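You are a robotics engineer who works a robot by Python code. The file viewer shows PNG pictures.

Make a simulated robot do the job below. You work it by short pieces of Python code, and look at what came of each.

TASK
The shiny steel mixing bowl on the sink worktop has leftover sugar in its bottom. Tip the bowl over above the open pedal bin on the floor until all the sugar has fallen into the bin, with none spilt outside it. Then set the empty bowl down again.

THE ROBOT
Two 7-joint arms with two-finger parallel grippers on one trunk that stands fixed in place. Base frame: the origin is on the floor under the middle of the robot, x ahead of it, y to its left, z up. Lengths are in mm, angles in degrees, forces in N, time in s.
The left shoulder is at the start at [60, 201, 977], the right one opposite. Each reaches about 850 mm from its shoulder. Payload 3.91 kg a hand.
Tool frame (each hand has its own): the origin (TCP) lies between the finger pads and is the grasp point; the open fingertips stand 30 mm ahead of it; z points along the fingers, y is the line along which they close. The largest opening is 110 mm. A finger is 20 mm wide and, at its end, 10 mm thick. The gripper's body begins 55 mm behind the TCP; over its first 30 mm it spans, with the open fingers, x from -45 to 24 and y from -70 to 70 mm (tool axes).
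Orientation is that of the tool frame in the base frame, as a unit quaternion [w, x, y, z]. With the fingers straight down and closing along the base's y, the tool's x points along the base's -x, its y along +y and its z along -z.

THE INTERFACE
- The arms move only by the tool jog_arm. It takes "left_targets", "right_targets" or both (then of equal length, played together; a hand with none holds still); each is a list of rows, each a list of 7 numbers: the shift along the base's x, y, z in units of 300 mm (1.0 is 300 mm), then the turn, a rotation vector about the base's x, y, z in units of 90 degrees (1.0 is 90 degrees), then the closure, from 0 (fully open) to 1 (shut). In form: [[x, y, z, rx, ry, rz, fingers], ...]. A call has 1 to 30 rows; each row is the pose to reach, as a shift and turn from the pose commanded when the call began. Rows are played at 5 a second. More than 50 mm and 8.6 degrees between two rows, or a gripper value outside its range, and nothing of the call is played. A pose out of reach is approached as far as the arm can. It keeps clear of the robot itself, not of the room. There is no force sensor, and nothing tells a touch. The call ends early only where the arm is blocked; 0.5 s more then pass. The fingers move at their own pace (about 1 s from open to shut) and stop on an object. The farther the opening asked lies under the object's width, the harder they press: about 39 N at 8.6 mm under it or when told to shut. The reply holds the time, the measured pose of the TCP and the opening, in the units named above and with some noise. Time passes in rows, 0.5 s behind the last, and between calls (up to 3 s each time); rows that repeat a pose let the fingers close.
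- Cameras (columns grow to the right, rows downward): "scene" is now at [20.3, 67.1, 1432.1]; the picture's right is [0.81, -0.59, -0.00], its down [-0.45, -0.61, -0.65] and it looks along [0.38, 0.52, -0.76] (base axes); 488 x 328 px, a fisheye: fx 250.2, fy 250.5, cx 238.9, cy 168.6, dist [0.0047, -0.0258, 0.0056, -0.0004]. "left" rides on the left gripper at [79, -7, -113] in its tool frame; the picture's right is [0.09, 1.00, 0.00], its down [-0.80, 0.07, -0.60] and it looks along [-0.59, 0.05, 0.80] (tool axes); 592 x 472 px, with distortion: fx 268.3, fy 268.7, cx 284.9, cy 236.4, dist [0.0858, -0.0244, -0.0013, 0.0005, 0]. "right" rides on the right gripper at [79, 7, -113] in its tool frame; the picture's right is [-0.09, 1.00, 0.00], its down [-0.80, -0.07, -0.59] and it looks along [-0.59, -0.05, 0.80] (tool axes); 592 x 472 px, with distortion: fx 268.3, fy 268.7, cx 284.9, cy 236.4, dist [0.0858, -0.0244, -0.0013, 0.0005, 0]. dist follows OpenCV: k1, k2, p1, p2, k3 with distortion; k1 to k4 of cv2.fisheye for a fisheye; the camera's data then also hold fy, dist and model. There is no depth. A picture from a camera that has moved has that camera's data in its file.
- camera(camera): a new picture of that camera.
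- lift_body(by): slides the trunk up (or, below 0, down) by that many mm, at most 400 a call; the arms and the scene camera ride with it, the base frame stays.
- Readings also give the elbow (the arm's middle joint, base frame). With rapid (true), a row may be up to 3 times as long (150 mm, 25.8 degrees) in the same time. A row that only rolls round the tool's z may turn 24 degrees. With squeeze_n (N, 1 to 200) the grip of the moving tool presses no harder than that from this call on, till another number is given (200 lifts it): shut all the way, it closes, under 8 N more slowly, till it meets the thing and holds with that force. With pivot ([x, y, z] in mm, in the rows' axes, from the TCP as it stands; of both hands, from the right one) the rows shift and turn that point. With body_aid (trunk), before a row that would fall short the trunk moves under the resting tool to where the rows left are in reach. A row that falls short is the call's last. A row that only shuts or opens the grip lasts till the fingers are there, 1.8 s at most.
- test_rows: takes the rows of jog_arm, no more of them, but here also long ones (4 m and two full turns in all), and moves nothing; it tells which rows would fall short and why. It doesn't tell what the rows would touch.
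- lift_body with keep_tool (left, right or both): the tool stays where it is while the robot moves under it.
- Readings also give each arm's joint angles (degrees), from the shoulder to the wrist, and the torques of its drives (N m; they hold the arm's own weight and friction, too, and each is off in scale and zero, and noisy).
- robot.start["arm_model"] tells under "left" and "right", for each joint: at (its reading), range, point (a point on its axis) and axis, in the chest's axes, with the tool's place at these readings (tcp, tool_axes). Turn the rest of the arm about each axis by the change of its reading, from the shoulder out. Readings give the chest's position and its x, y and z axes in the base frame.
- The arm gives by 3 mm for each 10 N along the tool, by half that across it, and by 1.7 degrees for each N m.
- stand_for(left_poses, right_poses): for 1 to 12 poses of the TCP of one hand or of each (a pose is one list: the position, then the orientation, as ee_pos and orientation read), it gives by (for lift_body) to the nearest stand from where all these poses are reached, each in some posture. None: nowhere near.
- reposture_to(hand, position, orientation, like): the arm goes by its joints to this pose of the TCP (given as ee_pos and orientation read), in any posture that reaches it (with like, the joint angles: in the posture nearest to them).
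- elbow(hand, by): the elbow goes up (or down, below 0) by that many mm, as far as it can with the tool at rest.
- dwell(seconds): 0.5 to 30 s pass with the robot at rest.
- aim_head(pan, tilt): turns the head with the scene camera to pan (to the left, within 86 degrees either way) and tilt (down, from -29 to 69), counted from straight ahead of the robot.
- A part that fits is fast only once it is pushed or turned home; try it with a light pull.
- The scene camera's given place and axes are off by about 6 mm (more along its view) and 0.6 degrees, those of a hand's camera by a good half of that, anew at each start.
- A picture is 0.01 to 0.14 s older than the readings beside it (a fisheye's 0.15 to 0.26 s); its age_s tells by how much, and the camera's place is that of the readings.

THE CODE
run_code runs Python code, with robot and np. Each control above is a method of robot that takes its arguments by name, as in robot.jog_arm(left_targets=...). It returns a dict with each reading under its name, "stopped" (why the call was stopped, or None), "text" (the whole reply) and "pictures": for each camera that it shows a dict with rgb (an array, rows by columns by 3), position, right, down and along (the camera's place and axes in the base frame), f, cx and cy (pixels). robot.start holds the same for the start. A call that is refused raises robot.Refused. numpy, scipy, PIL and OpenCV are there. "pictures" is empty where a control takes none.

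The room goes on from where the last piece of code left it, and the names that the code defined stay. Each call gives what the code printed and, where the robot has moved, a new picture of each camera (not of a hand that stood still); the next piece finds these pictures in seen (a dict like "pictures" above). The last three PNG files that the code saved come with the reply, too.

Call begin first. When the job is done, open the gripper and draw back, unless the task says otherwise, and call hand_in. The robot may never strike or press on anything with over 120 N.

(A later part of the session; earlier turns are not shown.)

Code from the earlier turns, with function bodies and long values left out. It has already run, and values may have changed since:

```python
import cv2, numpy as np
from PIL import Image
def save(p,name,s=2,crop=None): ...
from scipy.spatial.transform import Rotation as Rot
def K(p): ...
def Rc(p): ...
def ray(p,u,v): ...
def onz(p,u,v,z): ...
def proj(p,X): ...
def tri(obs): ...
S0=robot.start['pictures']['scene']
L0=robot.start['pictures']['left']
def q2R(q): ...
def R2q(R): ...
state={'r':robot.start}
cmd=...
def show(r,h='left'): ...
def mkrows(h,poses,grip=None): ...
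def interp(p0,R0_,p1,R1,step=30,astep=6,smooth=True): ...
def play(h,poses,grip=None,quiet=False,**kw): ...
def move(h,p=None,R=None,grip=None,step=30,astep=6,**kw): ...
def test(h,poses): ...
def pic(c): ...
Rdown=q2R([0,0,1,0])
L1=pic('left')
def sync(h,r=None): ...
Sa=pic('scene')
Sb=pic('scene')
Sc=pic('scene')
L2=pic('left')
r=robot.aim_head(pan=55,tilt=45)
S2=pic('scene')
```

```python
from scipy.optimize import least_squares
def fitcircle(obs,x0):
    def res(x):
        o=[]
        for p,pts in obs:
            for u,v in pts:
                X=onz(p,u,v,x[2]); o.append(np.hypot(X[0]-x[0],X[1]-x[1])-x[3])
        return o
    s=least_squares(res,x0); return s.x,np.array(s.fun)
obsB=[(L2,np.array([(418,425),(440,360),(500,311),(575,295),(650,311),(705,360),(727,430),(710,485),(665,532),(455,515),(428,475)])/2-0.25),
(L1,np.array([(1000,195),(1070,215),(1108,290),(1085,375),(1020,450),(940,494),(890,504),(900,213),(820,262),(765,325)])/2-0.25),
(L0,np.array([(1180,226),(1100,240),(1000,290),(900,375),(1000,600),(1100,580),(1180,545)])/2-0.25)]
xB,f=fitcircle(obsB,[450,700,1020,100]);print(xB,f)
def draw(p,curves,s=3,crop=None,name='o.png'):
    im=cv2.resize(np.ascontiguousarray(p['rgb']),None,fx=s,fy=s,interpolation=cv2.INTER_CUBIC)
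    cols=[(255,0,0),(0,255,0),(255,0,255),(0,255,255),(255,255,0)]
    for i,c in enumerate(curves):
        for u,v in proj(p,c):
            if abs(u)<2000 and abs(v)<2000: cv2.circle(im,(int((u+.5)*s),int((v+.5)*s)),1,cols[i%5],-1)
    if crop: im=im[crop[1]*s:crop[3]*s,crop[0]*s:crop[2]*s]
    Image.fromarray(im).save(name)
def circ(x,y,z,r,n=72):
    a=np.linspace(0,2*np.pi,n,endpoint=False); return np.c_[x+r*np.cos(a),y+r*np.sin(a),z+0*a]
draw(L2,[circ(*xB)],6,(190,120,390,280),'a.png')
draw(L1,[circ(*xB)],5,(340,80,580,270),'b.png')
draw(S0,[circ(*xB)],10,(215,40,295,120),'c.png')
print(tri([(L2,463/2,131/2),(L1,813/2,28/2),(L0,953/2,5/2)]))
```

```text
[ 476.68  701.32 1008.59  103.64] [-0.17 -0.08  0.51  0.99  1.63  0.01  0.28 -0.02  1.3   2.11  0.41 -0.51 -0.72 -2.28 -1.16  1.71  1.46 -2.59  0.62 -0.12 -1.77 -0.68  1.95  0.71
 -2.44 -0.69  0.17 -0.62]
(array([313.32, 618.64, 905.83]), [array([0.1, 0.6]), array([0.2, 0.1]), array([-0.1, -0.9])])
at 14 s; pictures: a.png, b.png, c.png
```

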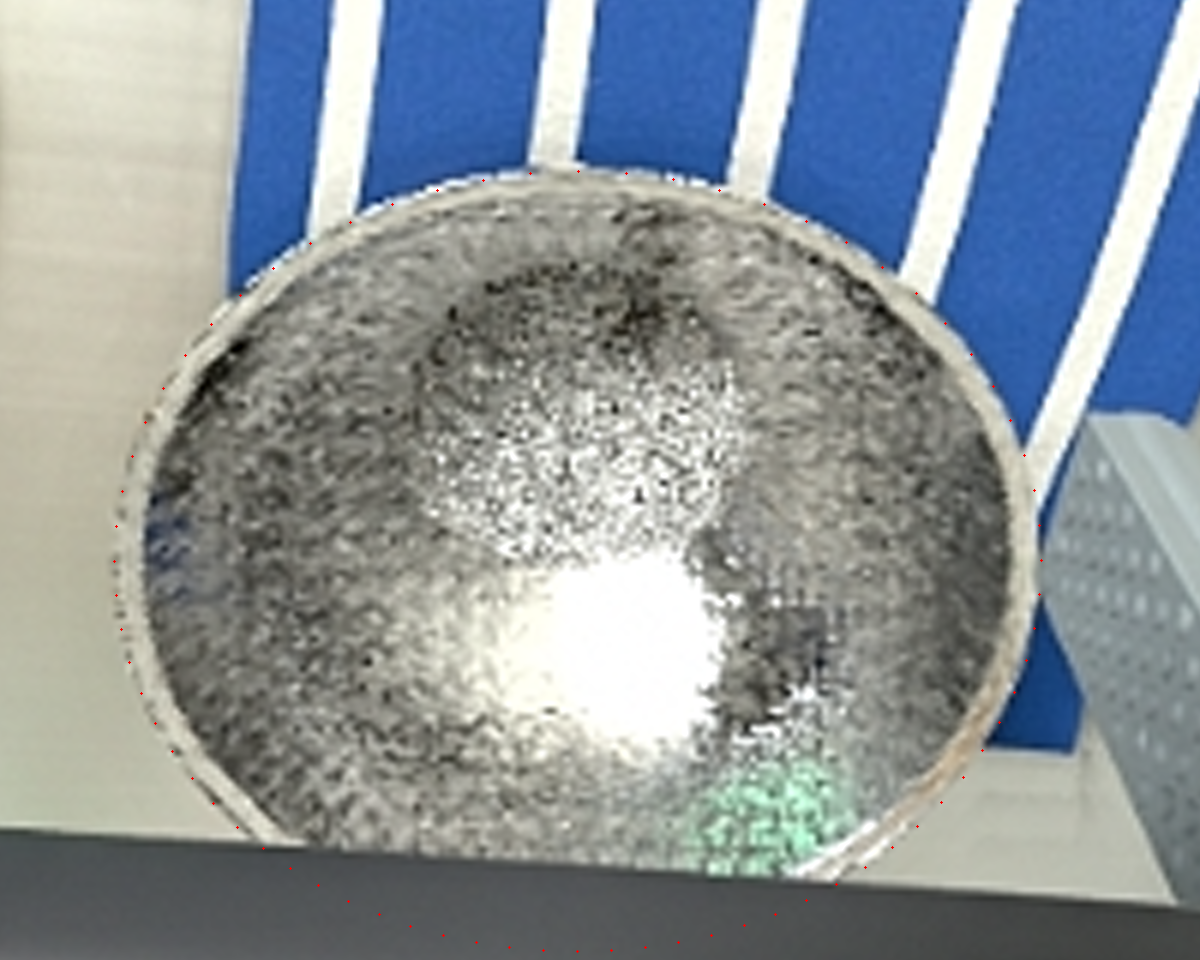

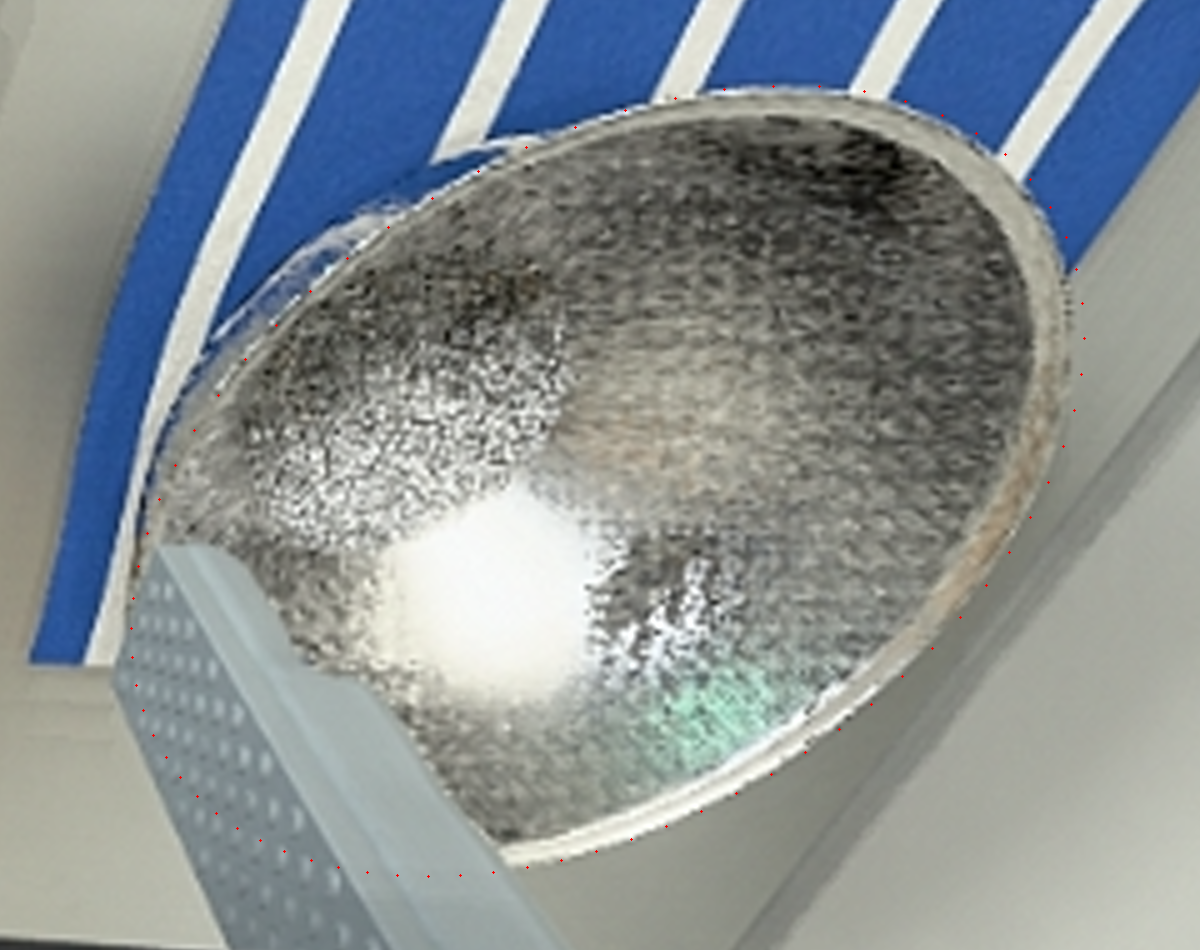

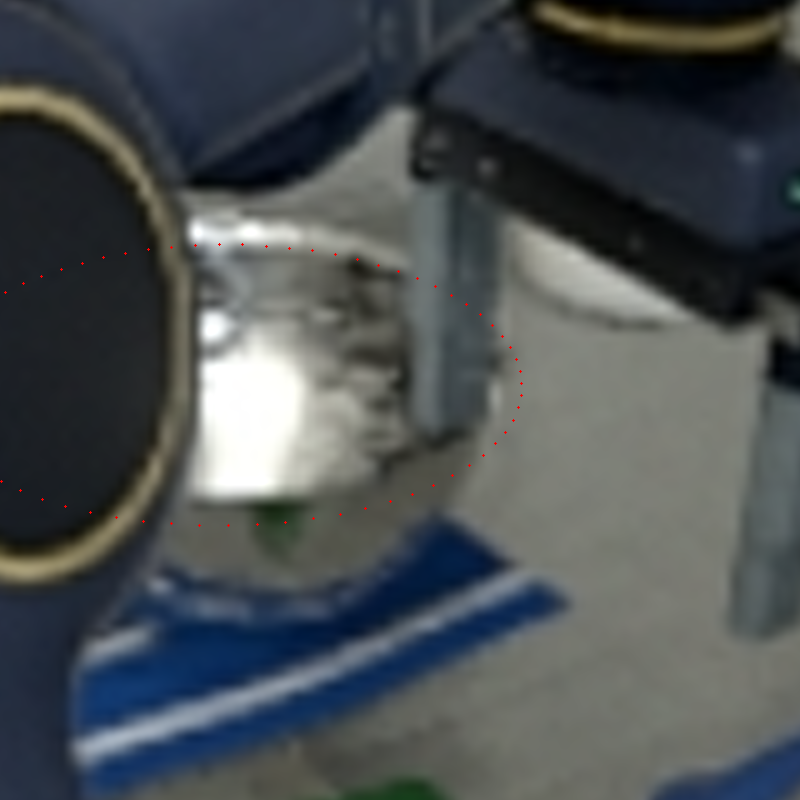

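```python
AM=robot.start['arm_model']['left']
at=np.array(AM['at']);PT=np.array(AM['point']);AX=np.array(AM['axis']);AX/=np.linalg.norm(AX,axis=1)[:,None];RG=np.array(AM['range'])
Rt0=Rot.from_matrix(np.array(AM['tool_axes']).T).as_matrix()
def rod(a,t):
    Kx=np.array([[0,-a[2],a[1]],[a[2],0,-a[0]],[-a[1],a[0],0]]); return np.eye(3)+np.sin(t)*Kx+(1-np.cos(t))*Kx@Kx
def fk(q,cz,full=False):
    R=np.eye(3);t=np.array([2.,1.5,cz]);pts=[];axs=[]
    for i in range(7):
        pts.append(R@PT[i]+t);axs.append(R@AX[i])
        Ri=rod(AX[i],np.radians(q[i]-at[i])); t=t+R@(PT[i]-Ri@PT[i]); R=R@Ri
    p=R@np.array(AM['tcp'])+t
    return (p,R@Rt0,np.array(pts),np.array(axs)) if full else (p,R@Rt0)
def ik(p,R,cz,q0,margin=3,it=60,wq=0.0):
    q=np.clip(np.array(q0,float),RG[:,0]+margin,RG[:,1]-margin); Rm=R.as_matrix()
    for k in range(it):
        pp,RR,pts,axs=fk(q,cz,True)
        e=np.r_[(p-pp)/300,Rot.from_matrix(Rm@RR.T).as_rotvec()]
        if np.linalg.norm(e)<1e-3 and (wq==0 or k>15): break
        J=np.r_[np.cross(axs,pp-pts).T/300,axs.T]
        free=np.ones(7)
        for _ in range(3):
            Jf=J*free
            Ji=Jf.T@np.linalg.inv(Jf@Jf.T+0.002*np.eye(6))
            dq=np.degrees(Ji@e)
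            if wq and k<12:
                mid=RG.mean(1);hw=(RG[:,1]-RG[:,0])/2
                dq+=(np.eye(7)-Ji@Jf)@(-wq*((q-mid)/hw)**3*free)
            bad=((q+dq<RG[:,0]+margin)&(q<=RG[:,0]+margin+1e-6))|((q+dq>RG[:,1]-margin)&(q>=RG[:,1]-margin-1e-6))
            if not (bad&(free>0)).any(): break
            free[bad]=0
        m=np.abs(dq).max()
        if m>15: dq*=15/m
        q=np.clip(q+dq,RG[:,0]+margin,RG[:,1]-margin)
    pp,RR=fk(q,cz)
    return q,np.linalg.norm(p-pp),np.degrees(Rot.from_matrix(Rm@RR.T).magnitude())
r=state['r'];print(fk(r['left_joint angles'],r['chest position'][2],True),r['left_ee_pos'])
Rv=Rot.from_euler('z',70,degrees=True)*Rdown
test('left',[([100,560,1150],Rv),([20,480,1050],Rv)])
```

```text
(array([ 348.69,  687.19, 1204.17]), array([[-1.  ,  0.  ,  0.01],
       [ 0.  ,  1.  ,  0.  ],
       [-0.01,  0.  , -1.  ]]), array([[  60.8 ,  146.9 ,  964.6 ],
       [  60.51,  201.87, 1115.81],
       [ 104.69,  266.99, 1179.89],
       [ 207.74,  418.83, 1329.23],
       [ 252.32,  504.46, 1354.81],
       [ 347.  ,  686.3 , 1409.16],
       [ 347.62,  686.65, 1339.16]]), array([[-0.  ,  0.34,  0.94],
       [-0.66,  0.7 , -0.26],
       [-0.44, -0.64, -0.63],
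       [-0.89,  0.4 ,  0.21],
       [-0.45, -0.86, -0.26],
       [-0.89,  0.46, -0.01],
       [-0.01, -0.  ,  1.  ]])) [349.5, 689.2, 1201.1]
every row is in reach
at 14 s; pictures: scene
```

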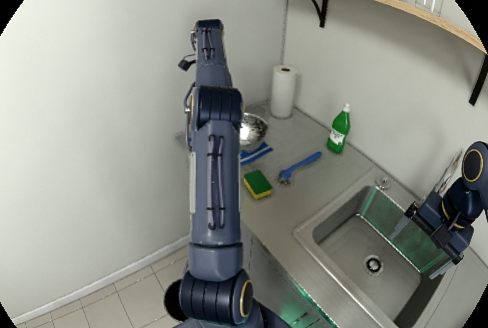

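```python
r=move('left',[100,600,1150],Rv)
L3=pic('left');save(L3,'a.png',2)
r=move('left',[20,500,1000],Rv)
L4=pic('left');save(L4,'b.png',2)
S4=pic('scene'); save(S4,'scene.png',3)
```

```text
t 18.2 stopped None pos [100.3, 599.2, 1153.2] q [0.0, -0.572, 0.82, 0.001] gap 110.2
  joints [27.0, -5.3, -50.4, 88.8, -8.5, 74.8, -7.4] elbow [32.7, 300.0, 1438.8] chest [0.4, 1.6, 1117.6] tq [0.67, -3.49, 0.1, -5.37, 0.06, -0.05, -0.13]
t 20.7 stopped None pos [20.6, 499.6, 1002.2] q [0.0, -0.572, 0.82, 0.001] gap 110.2
  joints [27.7, -10.2, -64.9, 122.7, -11.9, 41.9, -16.6] elbow [7.3, 291.8, 1435.2] chest [1.4, 1.1, 1116.5] tq [1.06, -1.67, 0.46, -3.76, -0.1, 0.07, -0.05]
at 21 s; pictures: scene, left, a.png, b.png, scene.png
```

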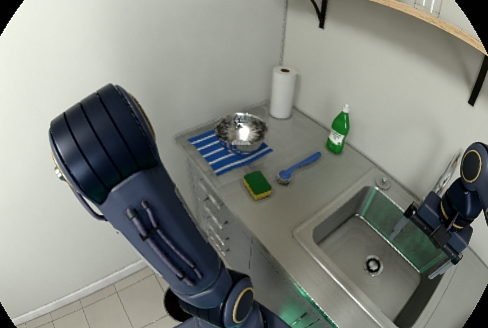

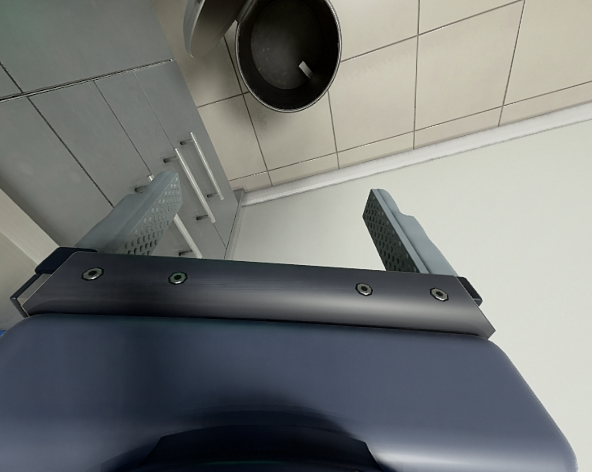

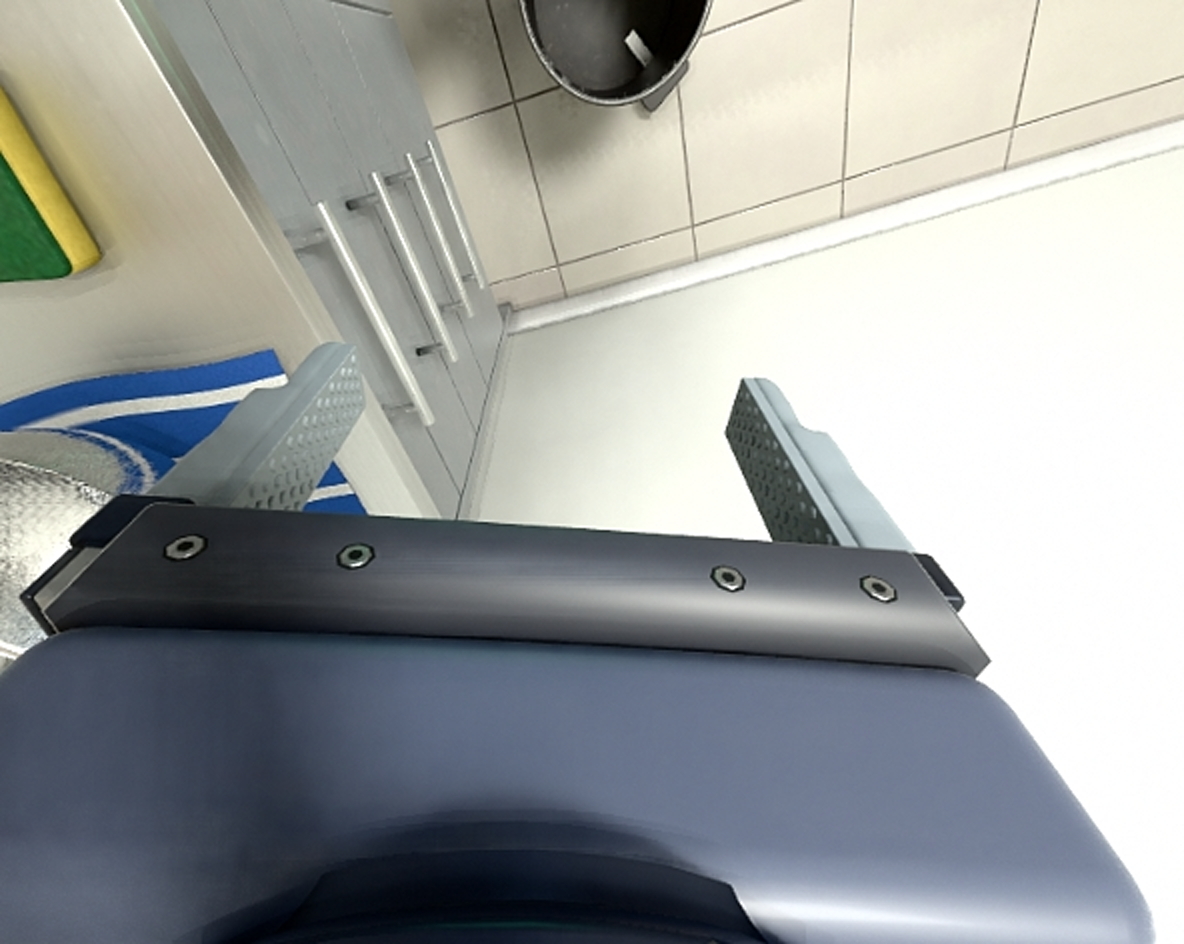

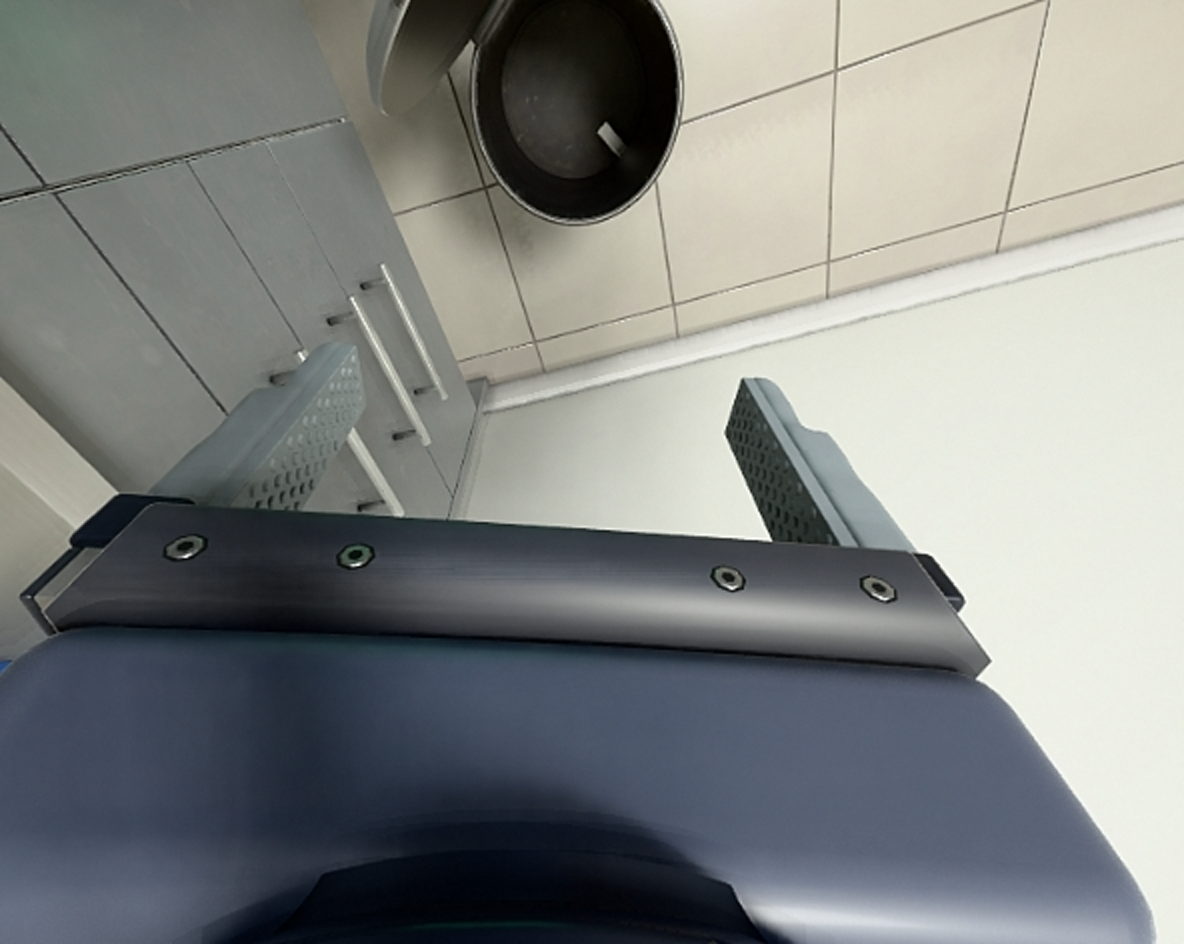

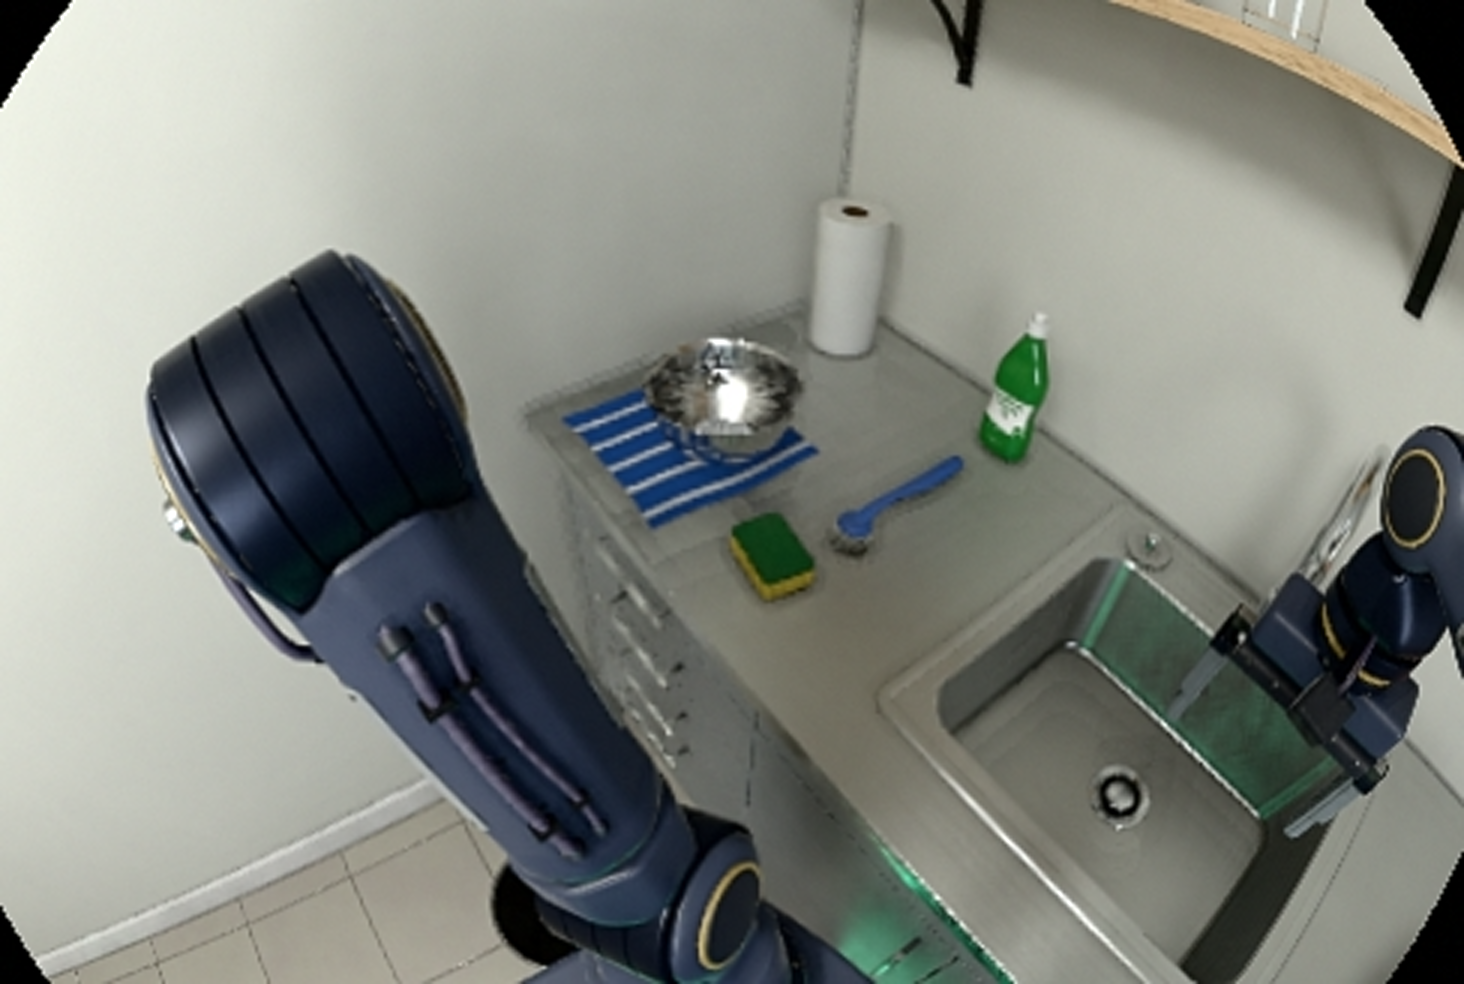

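```python
Rv2=Rot.from_euler('z',70,degrees=True)*Rot.from_euler('y',25,degrees=True)*Rdown
print(Rv2.as_matrix())
test('left',[([0,560,850],Rv2)])
r=move('left',[0,560,850],Rv2)
L5=pic('left');save(L5,'a.png',2)
obsN=[(L4,np.array([(471,85),(485,160),(530,212),(580,224),(640,200),(676,140),(683,75),(670,25),(490,25)])/2-.25),
(L3,np.array([(521,5),(540,60),(575,95),(612,105),(660,90),(697,45),(712,5)])/2-.25),
(Sc,np.array([(628,555),(645,515),(675,493),(710,488),(745,495),(640,600)])/3-.33),
(S0,np.array([(465,820),(480,775),(520,748),(480,870)])/3-.33)]
xN,f=fitcircle(obsN,[0,500,350,130]);print(xN,f)
draw(L5,[circ(*xN)],2,None,'a.png')
```

```text
[[-0.31 -0.94 -0.14]
 [-0.85  0.34 -0.4 ]
 [ 0.42 -0.   -0.91]]
every row is in reach
t 23.0 stopped None pos [-0.3, 560.4, 853.5] q [-0.176, -0.562, 0.799, -0.121] gap 110.2
  joints [59.3, 47.4, -53.3, 93.6, 32.3, 59.4, -48.6] elbow [184.8, 480.1, 1259.3] chest [1.0, 2.4, 1117.4] tq [-1.29, -12.79, -3.95, -0.63, -0.22, 0.22, -0.09]
[  1.4  468.27 363.89 121.06] [ 1.38  1.52 -0.96 -4.48 -3.28 -4.84 -5.04 -5.09 -3.54  1.32  2.76  1.36  0.16  0.98 -1.17 -2.97  4.29  3.22  1.35 -3.91 -3.79  2.47  3.66  6.15
  3.05  5.41]
at 23 s; pictures: scene, left, a.png
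```

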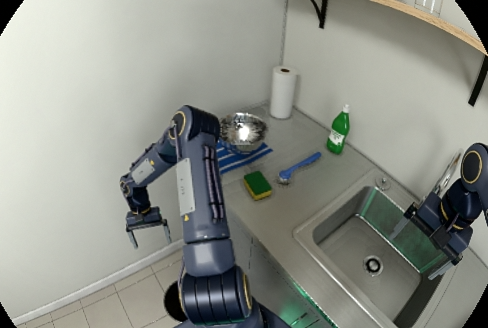

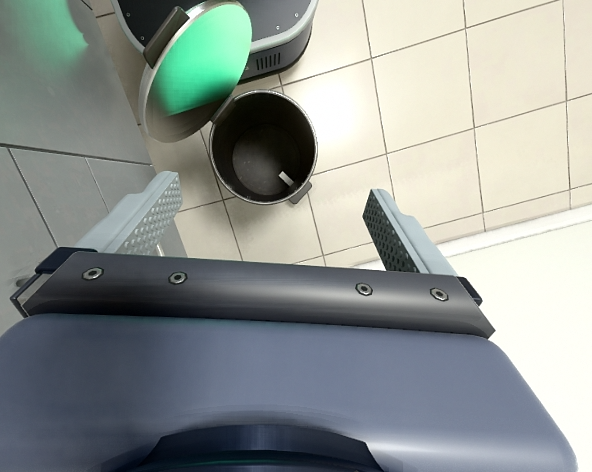

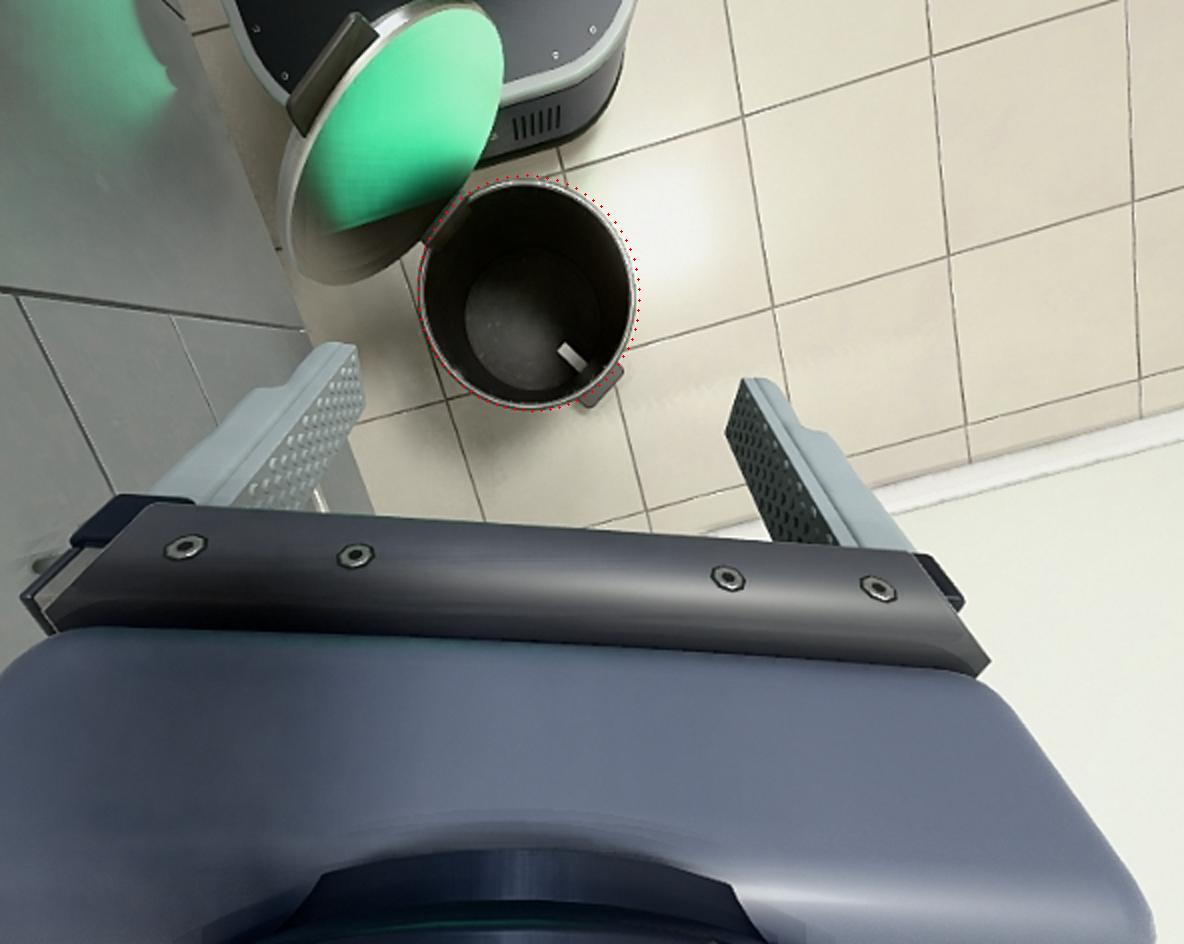

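```python
Rv3=Rot.from_euler('y',-25,degrees=True)*Rv2
print(Rv3.as_matrix())
test('left',[([-200,560,800],Rv3)])
r=move('left',[-200,560,800],Rv3)
L6=pic('left')
draw(L6,[circ(*xN)],2,None,'a.png')
```

```text
[[-0.46 -0.85  0.25]
 [-0.85  0.34 -0.4 ]
 [ 0.25 -0.4  -0.88]]
every row is in reach
t 25.7 stopped None pos [-201.0, 560.3, 801.9] q [0.001, -0.521, 0.819, -0.242] gap 110.2
  joints [107.1, 62.2, -36.3, 63.0, 41.1, 79.1, -82.2] elbow [-26.8, 525.9, 1167.2] chest [0.2, 2.0, 1116.6] tq [2.74, -15.95, -3.87, -1.31, -0.09, 0.36, -0.07]
at 26 s; pictures: scene, left, a.png
```

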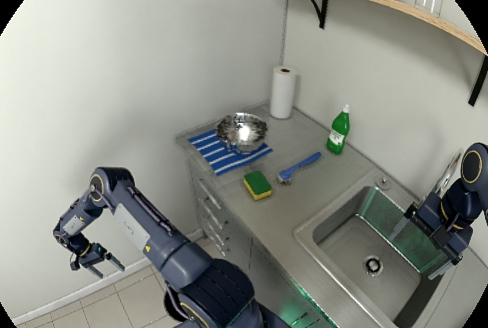

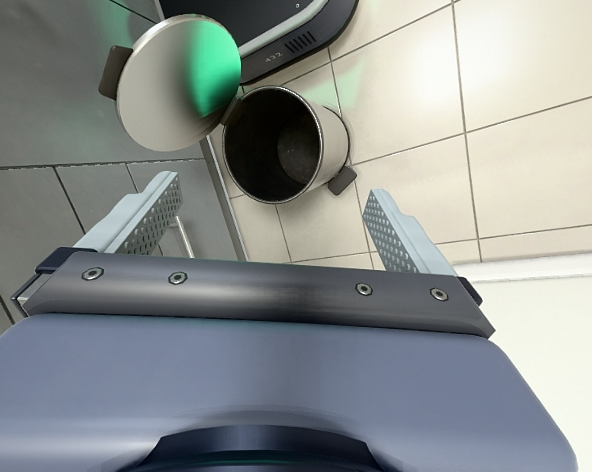

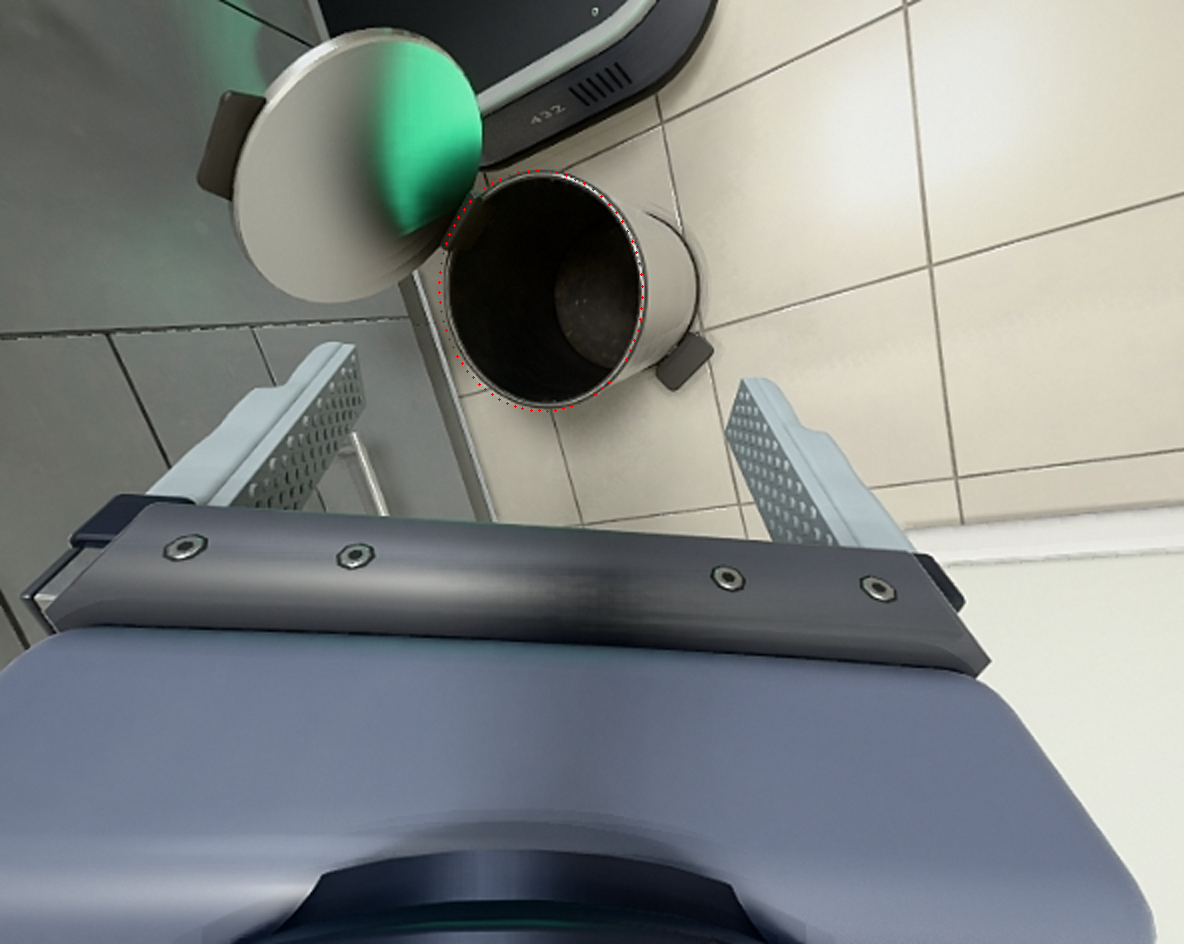

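```python
obsN=[obsN[0],obsN[1],
(L5,np.array([(420,290),(432,350),(470,393),(530,409),(590,388),(625,345),(636,295),(620,235),(580,192),(530,179),(485,187)])/2-.25),
(L6,np.array([(445,290),(458,350),(495,393),(545,408),(600,388),(635,345),(647,290),(632,230),(590,183),(545,171),(505,178)])/2-.25)]
xN,f=fitcircle(obsN,[0,500,350,130]);print(xN,f)
print('lid tab',tri([(L5,355/2,13/2),(L6,226/2,91/2)]),tri([(L5,287/2,105/2),(L6,198/2,182/2)]))
print('hinge',tri([(L5,463/2,197/2),(L6,472/2,196/2)]),tri([(L5,424/2,243/2),(L6,442/2,246/2)]))
print('pedal',tri([(L5,623/2,368/2),(L6,714/2,346/2)]),tri([(L5,589/2,408/2),(L6,672/2,391/2)]))
print('wall', onz(L4,490/2,412/2,80),onz(L4,1180/2,238/2,80),onz(L4,540/2,370/2,0),onz(L4,1000/2,252/2,0))
print('handle',tri([(L3,431/2,142/2),(L4,384/2,265/2)]),tri([(L3,409/2,154/2),(L4,351/2,297/2)]),tri([(L3,376/2,173/2),(L4,299/2,352/2)]))
print('base',onz(L5,480/2,168/2,60),onz(L5,580/2,140/2,60))
obsB2=obsB+[(S4,np.array([(646,385),(670,352),(725,338),(780,352),(803,385),(785,420),(725,435),(670,420)])/3-.33)]
print(fitcircle(obsB2,xB))
draw(S4,[circ(*xB)],10,(195,95,295,175),'c.png')
```

```text
[  3.16 467.39 349.02 122.15] [ 0.38  1.4   0.34 -1.94  0.32 -1.22 -2.05 -2.89 -4.79 -0.79  0.89  0.31  0.22  2.68  1.82  0.58 -1.97  1.2   1.93 -1.16 -2.53 -1.56 -0.22  0.63
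  2.12 -0.35 -0.61 -0.96  1.73  1.55 -0.74 -2.4   0.16  2.03  1.78  1.98  0.46  1.68]
lid tab (array([ 53.35, 324.22, 616.94]), [array([-0.3, -1.1]), array([0.5, 0.8])]) (array([107.36, 358.37, 617.51]), [array([-0.2, -0.4]), array([0.2, 0.3])])
hinge (array([ 40.22, 351.93, 360.31]), [array([-0.2, -1. ]), array([0.3, 0.9])]) (array([ 93.91, 384.72, 361.52]), [array([-0.2, -0.6]), array([0.2, 0.6])])
pedal (array([-124.43,  583.38,   29.6 ]), [array([-0.1, -0.3]), array([0.1, 0.3])]) (array([-48.35, 634.29,  44.36]), [array([0., 0.]), array([-0., -0.])])
wall [327.11 956.69  80.  ] [-943.23  955.12   80.  ] [205.7  925.18   0.  ] [-712.28  931.25    0.  ]
handle (array([283.29, 558.96, 392.  ]), [array([-0.2, -0.1]), array([0.2, 0.1])]) (array([284.89, 557.82, 515.69]), [array([-0.5, -0.3]), array([0.6, 0.3])]) (array([282.26, 557.11, 663.18]), [array([-0.7, -0.5]), array([0.9, 0.4])])
base [ 22.1 235.8  60. ] [-136.63  237.51   60.  ]
(array([ 471.66,  699.23, 1017.64,  100.94]), array([-1.94, -1.09,  0.36,  1.57,  2.74,  1.47,  1.62,  0.86,  1.3 , -0.19, -1.75, -1.4 , -3.32, -6.62, -6.08, -2.49, -1.02, -3.56,  1.71,  2.51,
        2.  ,  0.36,  4.61,  5.24,  3.8 , -4.3 , -6.85, -9.37, -0.16,  9.29, 16.27, 10.71, -0.8 , -3.02, -5.69, -6.78]))
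at 26 s; pictures: c.png
```

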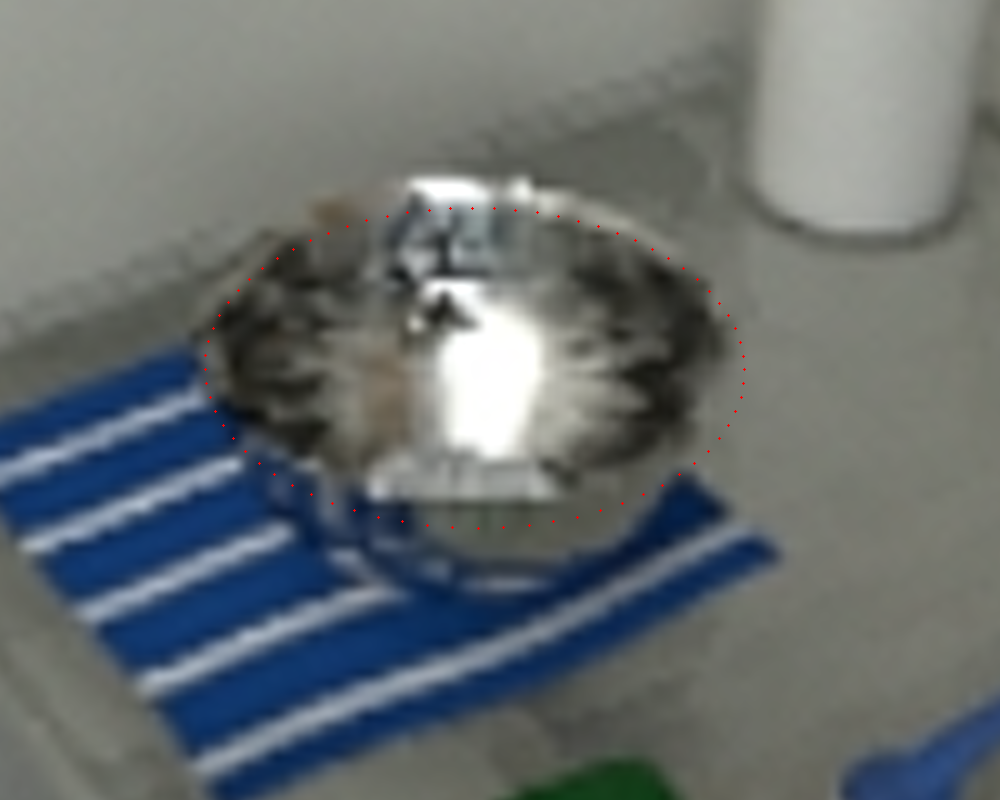

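```python
def Rz(a): return Rot.from_euler('z',a,degrees=True)
def Ry(a): return Rot.from_euler('y',a,degrees=True)
def Rx(a): return Rot.from_euler('x',a,degrees=True)
Rs=Rz(15)*Ry(-55)*Rdown
print(Rs.as_matrix())
test('left',[([0,600,1020],Rv),([250,650,1020],Rs)])
r=move('left',[0,600,1020],Rv)
r=move('left',[250,650,1020],Rs)
L7=pic('left')
draw(L7,[circ(*xB)],2,None,'a.png')
```

```text
[[-0.55 -0.26  0.79]
 [-0.15  0.97  0.21]
 [-0.82 -0.   -0.57]]
every row is in reach
t 29.1 stopped None pos [-2.3, 600.9, 1020.7] q [0.001, -0.574, 0.819, 0.0] gap 110.2
  joints [53.6, 12.1, -54.7, 100.3, 19.1, 54.2, -44.7] elbow [102.7, 365.9, 1407.4] chest [0.4, 1.7, 1118.3] tq [0.27, -8.68, -1.81, -3.76, -0.07, 0.11, -0.03]
t 33.3 stopped None pos [249.6, 649.3, 1021.4] q [0.458, -0.116, 0.879, 0.061] gap 110.2
  joints [61.1, 20.2, -30.6, 103.2, 85.3, 59.9, -132.8] elbow [114.8, 403.2, 1375.7] chest [2.4, 1.8, 1117.3] tq [-1.38, -11.06, -1.09, -3.33, 0.43, 0.55, -0.14]
at 33 s; pictures: scene, left, a.png
```

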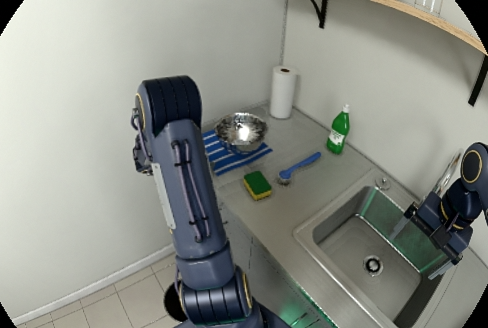

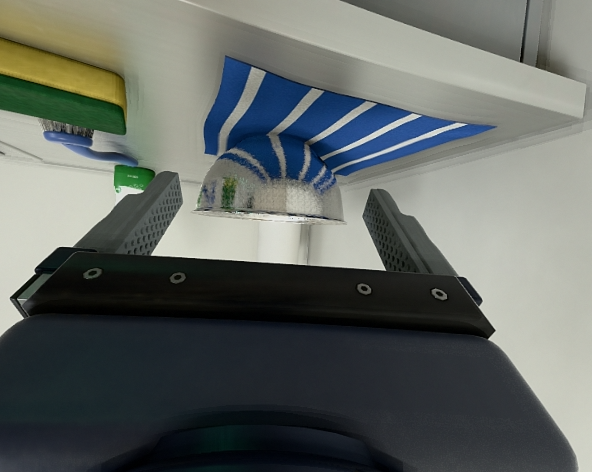

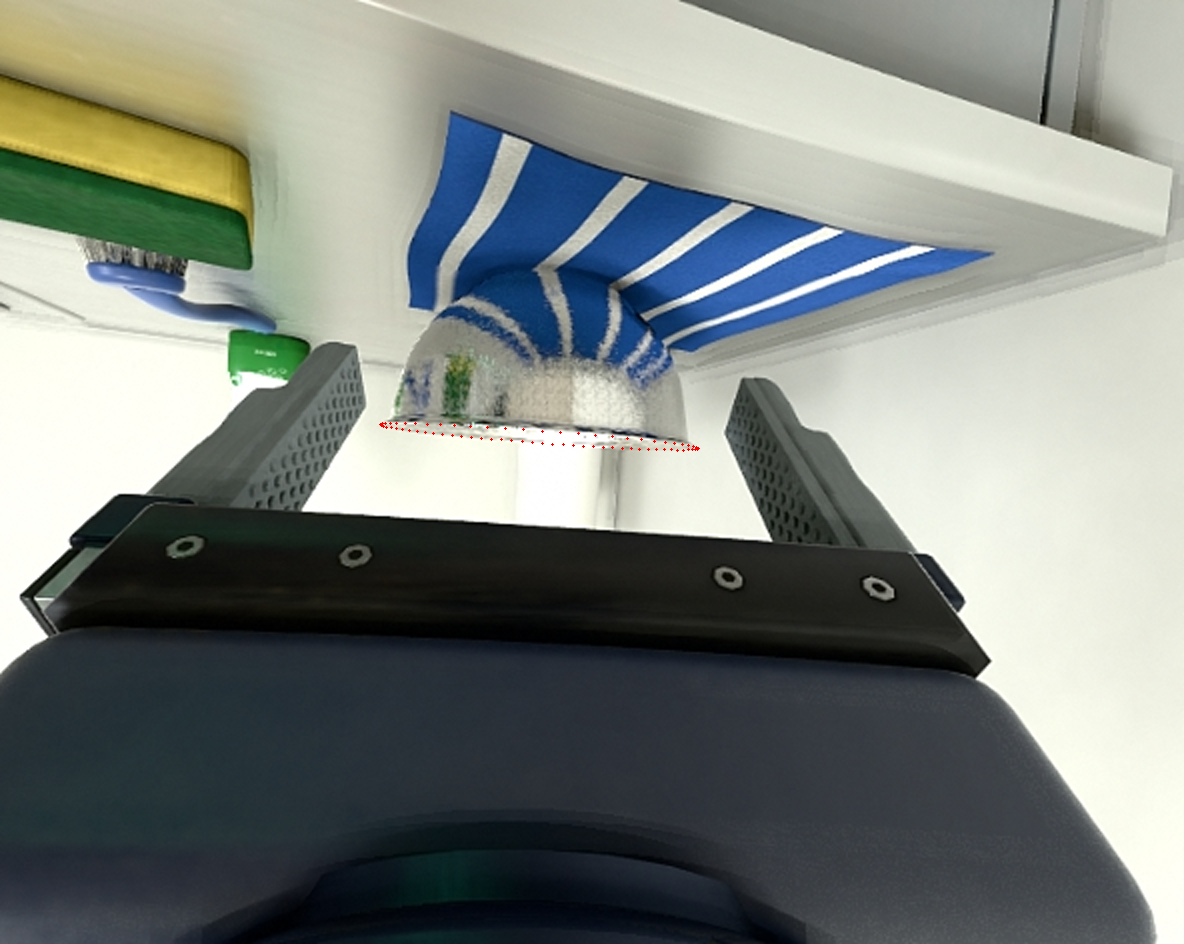

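```python
def rect(p,c,ex,ey,W,H,s):
    xs=(np.arange(int(W*s))/s-W/2); ys=(np.arange(int(H*s))/s-H/2)
    X=c+xs[None,:,None]*ex+ys[:,None,None]*ey
    uv=proj(p,X.reshape(-1,3)).reshape(len(ys),len(xs),2).astype(np.float32)
    return cv2.remap(np.ascontiguousarray(p['rgb']),uv[...,0],uv[...,1],cv2.INTER_CUBIC)
v=np.r_[xB[:2]-L7['position'][:2],0];D=np.linalg.norm(v);v/=D;print(D,L7['position'])
ex=np.cross(v,[0,0,1])
im=rect(L7,np.array([xB[0],xB[1],960]),ex,np.array([0,0,-1.]),260,160,5)
for x in range(-120,121,20): 
    cv2.line(im,((x+130)*5,0),((x+130)*5,15),(255,0,0),1); cv2.putText(im,str(x),((x+130)*5-10,30),0,0.45,(255,0,0))
for z in range(890,1040,10):
    y=(1040-z)*5; cv2.line(im,(0,y),(15,y),(255,0,0),1); cv2.putText(im,str(z),(18,y+4),0,0.45,(255,0,0))
Image.fromarray(im).save('a.png')
print(tri([(L2,463/2,131/2),(L1,813/2,28/2),(L0,953/2,5/2),(L7,452/2,112/2)]))
print(tri([(L2,864/2,176/2),(L7,993/2,254/2)]))
```

```text
367.88655955330984 [ 120.9  607.7 1022.1]
(array([313.51, 618.64, 908.94]), [array([-0.3,  1. ]), array([1.2, 0.2]), array([ 1.8, -0.9]), array([-2.6, -3. ])])
(array([317.39, 875.44, 911.35]), [array([-1. ,  0.7]), array([1.6, 0.1])])
at 33 s; pictures: a.png
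```

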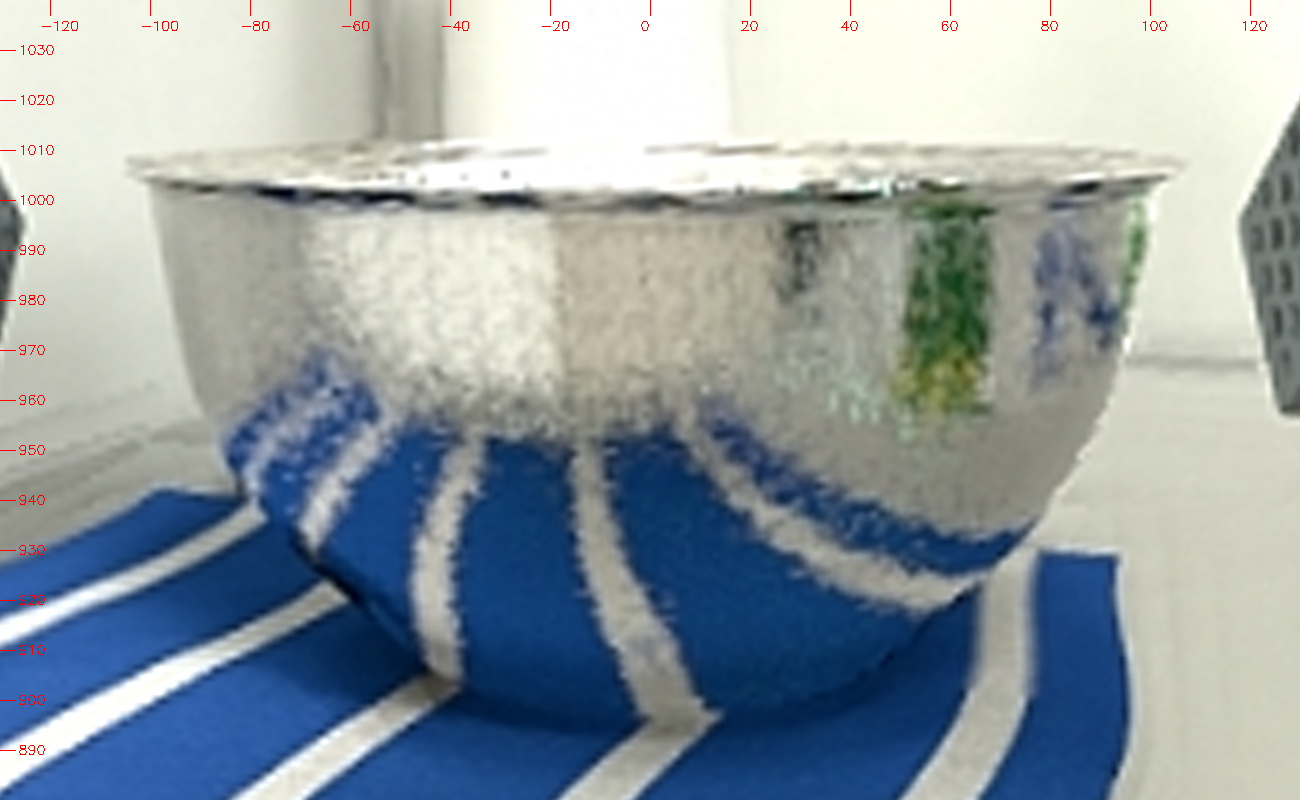

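```python
print('chest corner',onz(Sc,578/3,641/3,830),'column',onz(Sc,160/3,808/3,1000),onz(Sc,390/3,830/3,1000),onz(Sc,395/3,812/3,830))
BETA=13;RB=102;RW=95.5
ZR=1007.5
def toolR(psi,th,beta=BETA): return Rz(psi)*Rx(beta-th)*Rdown
def bowlR(psi,th): return Rz(psi)*Rx(-th)
tcp_b=np.array([0,-RW,-6.]) # tcp in the bowl's frame
lip_b=np.array([0,RB,0.])
prof=[(102,0),(96,-7),(91,-37),(84,-57),(70,-77),(50,-93),(25,-95),(0,-95)]
BP=np.vstack([circ(0,0,z,r,24) for r,z in prof])
BIN=np.array([3.,467.,349.])
hinge=np.array([67,368,361.]);ltop=np.array([80,341,617.]);lup=(ltop-hinge)/np.linalg.norm(ltop-hinge);llat=np.array([.85,.525,0]);llat-=lup*(llat@lup);llat/=np.linalg.norm(llat);lnrm=np.cross(lup,llat);lc=hinge+lup*125
def d_lid(P):
    Q=P-lc;h=Q@lnrm;r=np.hypot(Q@lup,Q@llat);return np.hypot(h,np.maximum(r-130,0))-8
def d_bin(P):
    r=np.hypot(P[:,0]-BIN[0],P[:,1]-BIN[1]);return np.hypot(np.maximum(r-124,0),np.maximum(P[:,2]-BIN[2],0))
def d_box(P,lo,hi): return np.linalg.norm(np.maximum(np.maximum(np.array(lo)-P,P-np.array(hi)),0),axis=1)
def d_room(P): return np.minimum.reduce([d_lid(P),d_bin(P),d_box(P,[265,-2000,0],[900,2000,910]),925-P[:,1],P[:,2]])
def d_body(P,cz): return np.minimum.reduce([d_box(P,[-130,-225,cz-330],[170,225,cz-140]),d_box(P,[-480,-120,0],[-110,120,1050]),d_box(P,[-480,-250,0],[230,250,200])])
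def armpts(q,cz):
    p,R,pts,axs=fk(q,cz,True)
    seg=lambda a,b,n:np.linspace(a,b,n)
    P=np.vstack([seg(pts[2],pts[3],5),seg(pts[3],pts[5],6),seg(pts[5],p-R[:,2]*100,3),p+np.array([[0,55,-75],[0,-55,-75],[79,-7,-113]])@R.T])
    rad=np.r_[[60]*5,[55]*6,[45]*3,[35]*3]
    return P,rad
def pour_pose(psi,th,lip):
    Rb=bowlR(psi,th); c=lip-Rb.apply(lip_b); return c+Rb.apply(tcp_b),toolR(psi,th),c,Rb
rng=np.random.default_rng(0)
import time;t0=time.time()
for psi in (40,70,100,115,130):
  for cz in (560,650,750,850):
    best=None
    for th in (135,):
        p,R,c,Rb=pour_pose(psi,th,BIN+[0,0,70])
        for k in range(14):
            q,e,a=ik(p,R,cz,rng.uniform(RG[:,0],RG[:,1])*0.8+[20,10,0,15,0,0,0],wq=5)
            if e<2 and a<1:
                P,rad=armpts(q,cz);cl=min((d_room(P)-rad).min(),(d_body(P[4:],cz)-rad[4:]).min())
                m=np.minimum(q-RG[:,0],RG[:,1]-q).min()
                sc=min(cl/3,m)
                if best is None or sc>best[0]: best=(sc,cl,m,q,fk(q,cz,True)[2][3])
    print(psi,cz,'bowl clr',d_room(c+Rb.apply(BP)).min().round(),None if best is None else [np.round(b) for b in best])
print(time.time()-t0)
```

```text
chest corner [-121.54  225.29  830.  ] column [-388.37   70.84 1000.  ] [-208.34   70.64 1000.  ] [-280.03   88.24  830.  ]
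40 560 bowl clr 70.0 None
40 650 bowl clr 70.0 None
40 750 bowl clr 70.0 None
40 850 bowl clr 70.0 None
70 560 bowl clr 70.0 None
70 650 bowl clr 70.0 None
70 750 bowl clr 70.0 None
70 850 bowl clr 70.0 None
100 560 bowl clr 51.0 [np.float64(-7.0), np.float64(-21.0), np.float64(3.0), array([  11.,  -81., -104.,   97., -142., -106.,  149.]), array([-267.,  159.,  632.])]
100 650 bowl clr 51.0 None
100 750 bowl clr 51.0 None
100 850 bowl clr 51.0 None
115 560 bowl clr 31.0 [np.float64(-0.0), np.float64(-0.0), np.float64(3.0), array([  14.,  -65., -125.,  109.,   50.,  112.,  -57.]), array([-236.,  180.,  721.])]
115 650 bowl clr 31.0 [np.float64(-3.0), np.float64(-10.0), np.float64(3.0), array([   9.,  -81., -127.,  101., -141., -106.,  121.]), array([-269.,  170.,  718.])]
115 750 bowl clr 31.0 None
115 850 bowl clr 31.0 None
130 560 bowl clr 14.0 [np.float64(-20.0), np.float64(-60.0), np.float64(3.0), array([  34.,  -81., -113.,  121., -136.,  -91.,  125.]), array([-218.,   46.,  673.])]
130 650 bowl clr 14.0 [np.float64(-17.0), np.float64(-50.0), np.float64(3.0), array([  17.,  -81., -133.,  113.,   42.,  100.,  -73.]), array([-259.,  130.,  733.])]
130 750 bowl clr 14.0 None
130 850 bowl clr 14.0 None
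9.316318035125732
at 33 s; pictures: none, as the robot has not moved
```

```python
p0_,R0m,pts0,ax0=fk(np.zeros(7),0,True)
print(pts0,ax0,p0_,R0m)
SH=pts0[1];LU=np.linalg.norm(pts0[3]-pts0[1]);LF=np.linalg.norm(pts0[5]-pts0[3]);LT=np.linalg.norm(p0_-pts0[5]);print(LU,LF,LT)
ez=ax0[0];ey=ax0[1]-ez*(ax0[1]@ez);ey/=np.linalg.norm(ey);F=np.c_[np.cross(ey,ez),ey,ez]
print(F.T@ax0.T); print(F.T@R0m)
```

```text
[[  60.8   146.9  -150.7 ]
 [  60.5   201.92    0.49]
 [  60.34  236.62   95.85]
 [  60.03  317.5   318.2 ]
 [  59.89  351.65  412.05]
 [  59.57  424.17  611.36]
 [  59.4   448.1   677.14]] [[-0.    0.34  0.94]
 [ 0.    0.94 -0.34]
 [ 0.   -0.34 -0.94]
 [ 0.    0.94 -0.34]
 [ 0.   -0.34 -0.94]
 [ 0.    0.94 -0.34]
 [ 0.   -0.34 -0.94]] [ 59.28 494.22 804.02] [[ 1.    0.   -0.  ]
 [-0.    0.94  0.34]
 [ 0.   -0.34  0.94]]
338.07565730064687 311.962000928215 205.0004925428452
[[ 0. -0.  0. -0.  0.  0.  0.]
 [ 0.  1. -0.  1. -0.  1. -0.]
 [ 1. -0. -1. -0. -1. -0. -1.]]
[[ 1. -0. -0.]
 [ 0.  1.  0.]
 [ 0. -0.  1.]]
at 33 s; pictures: none, as the robot has not moved
```

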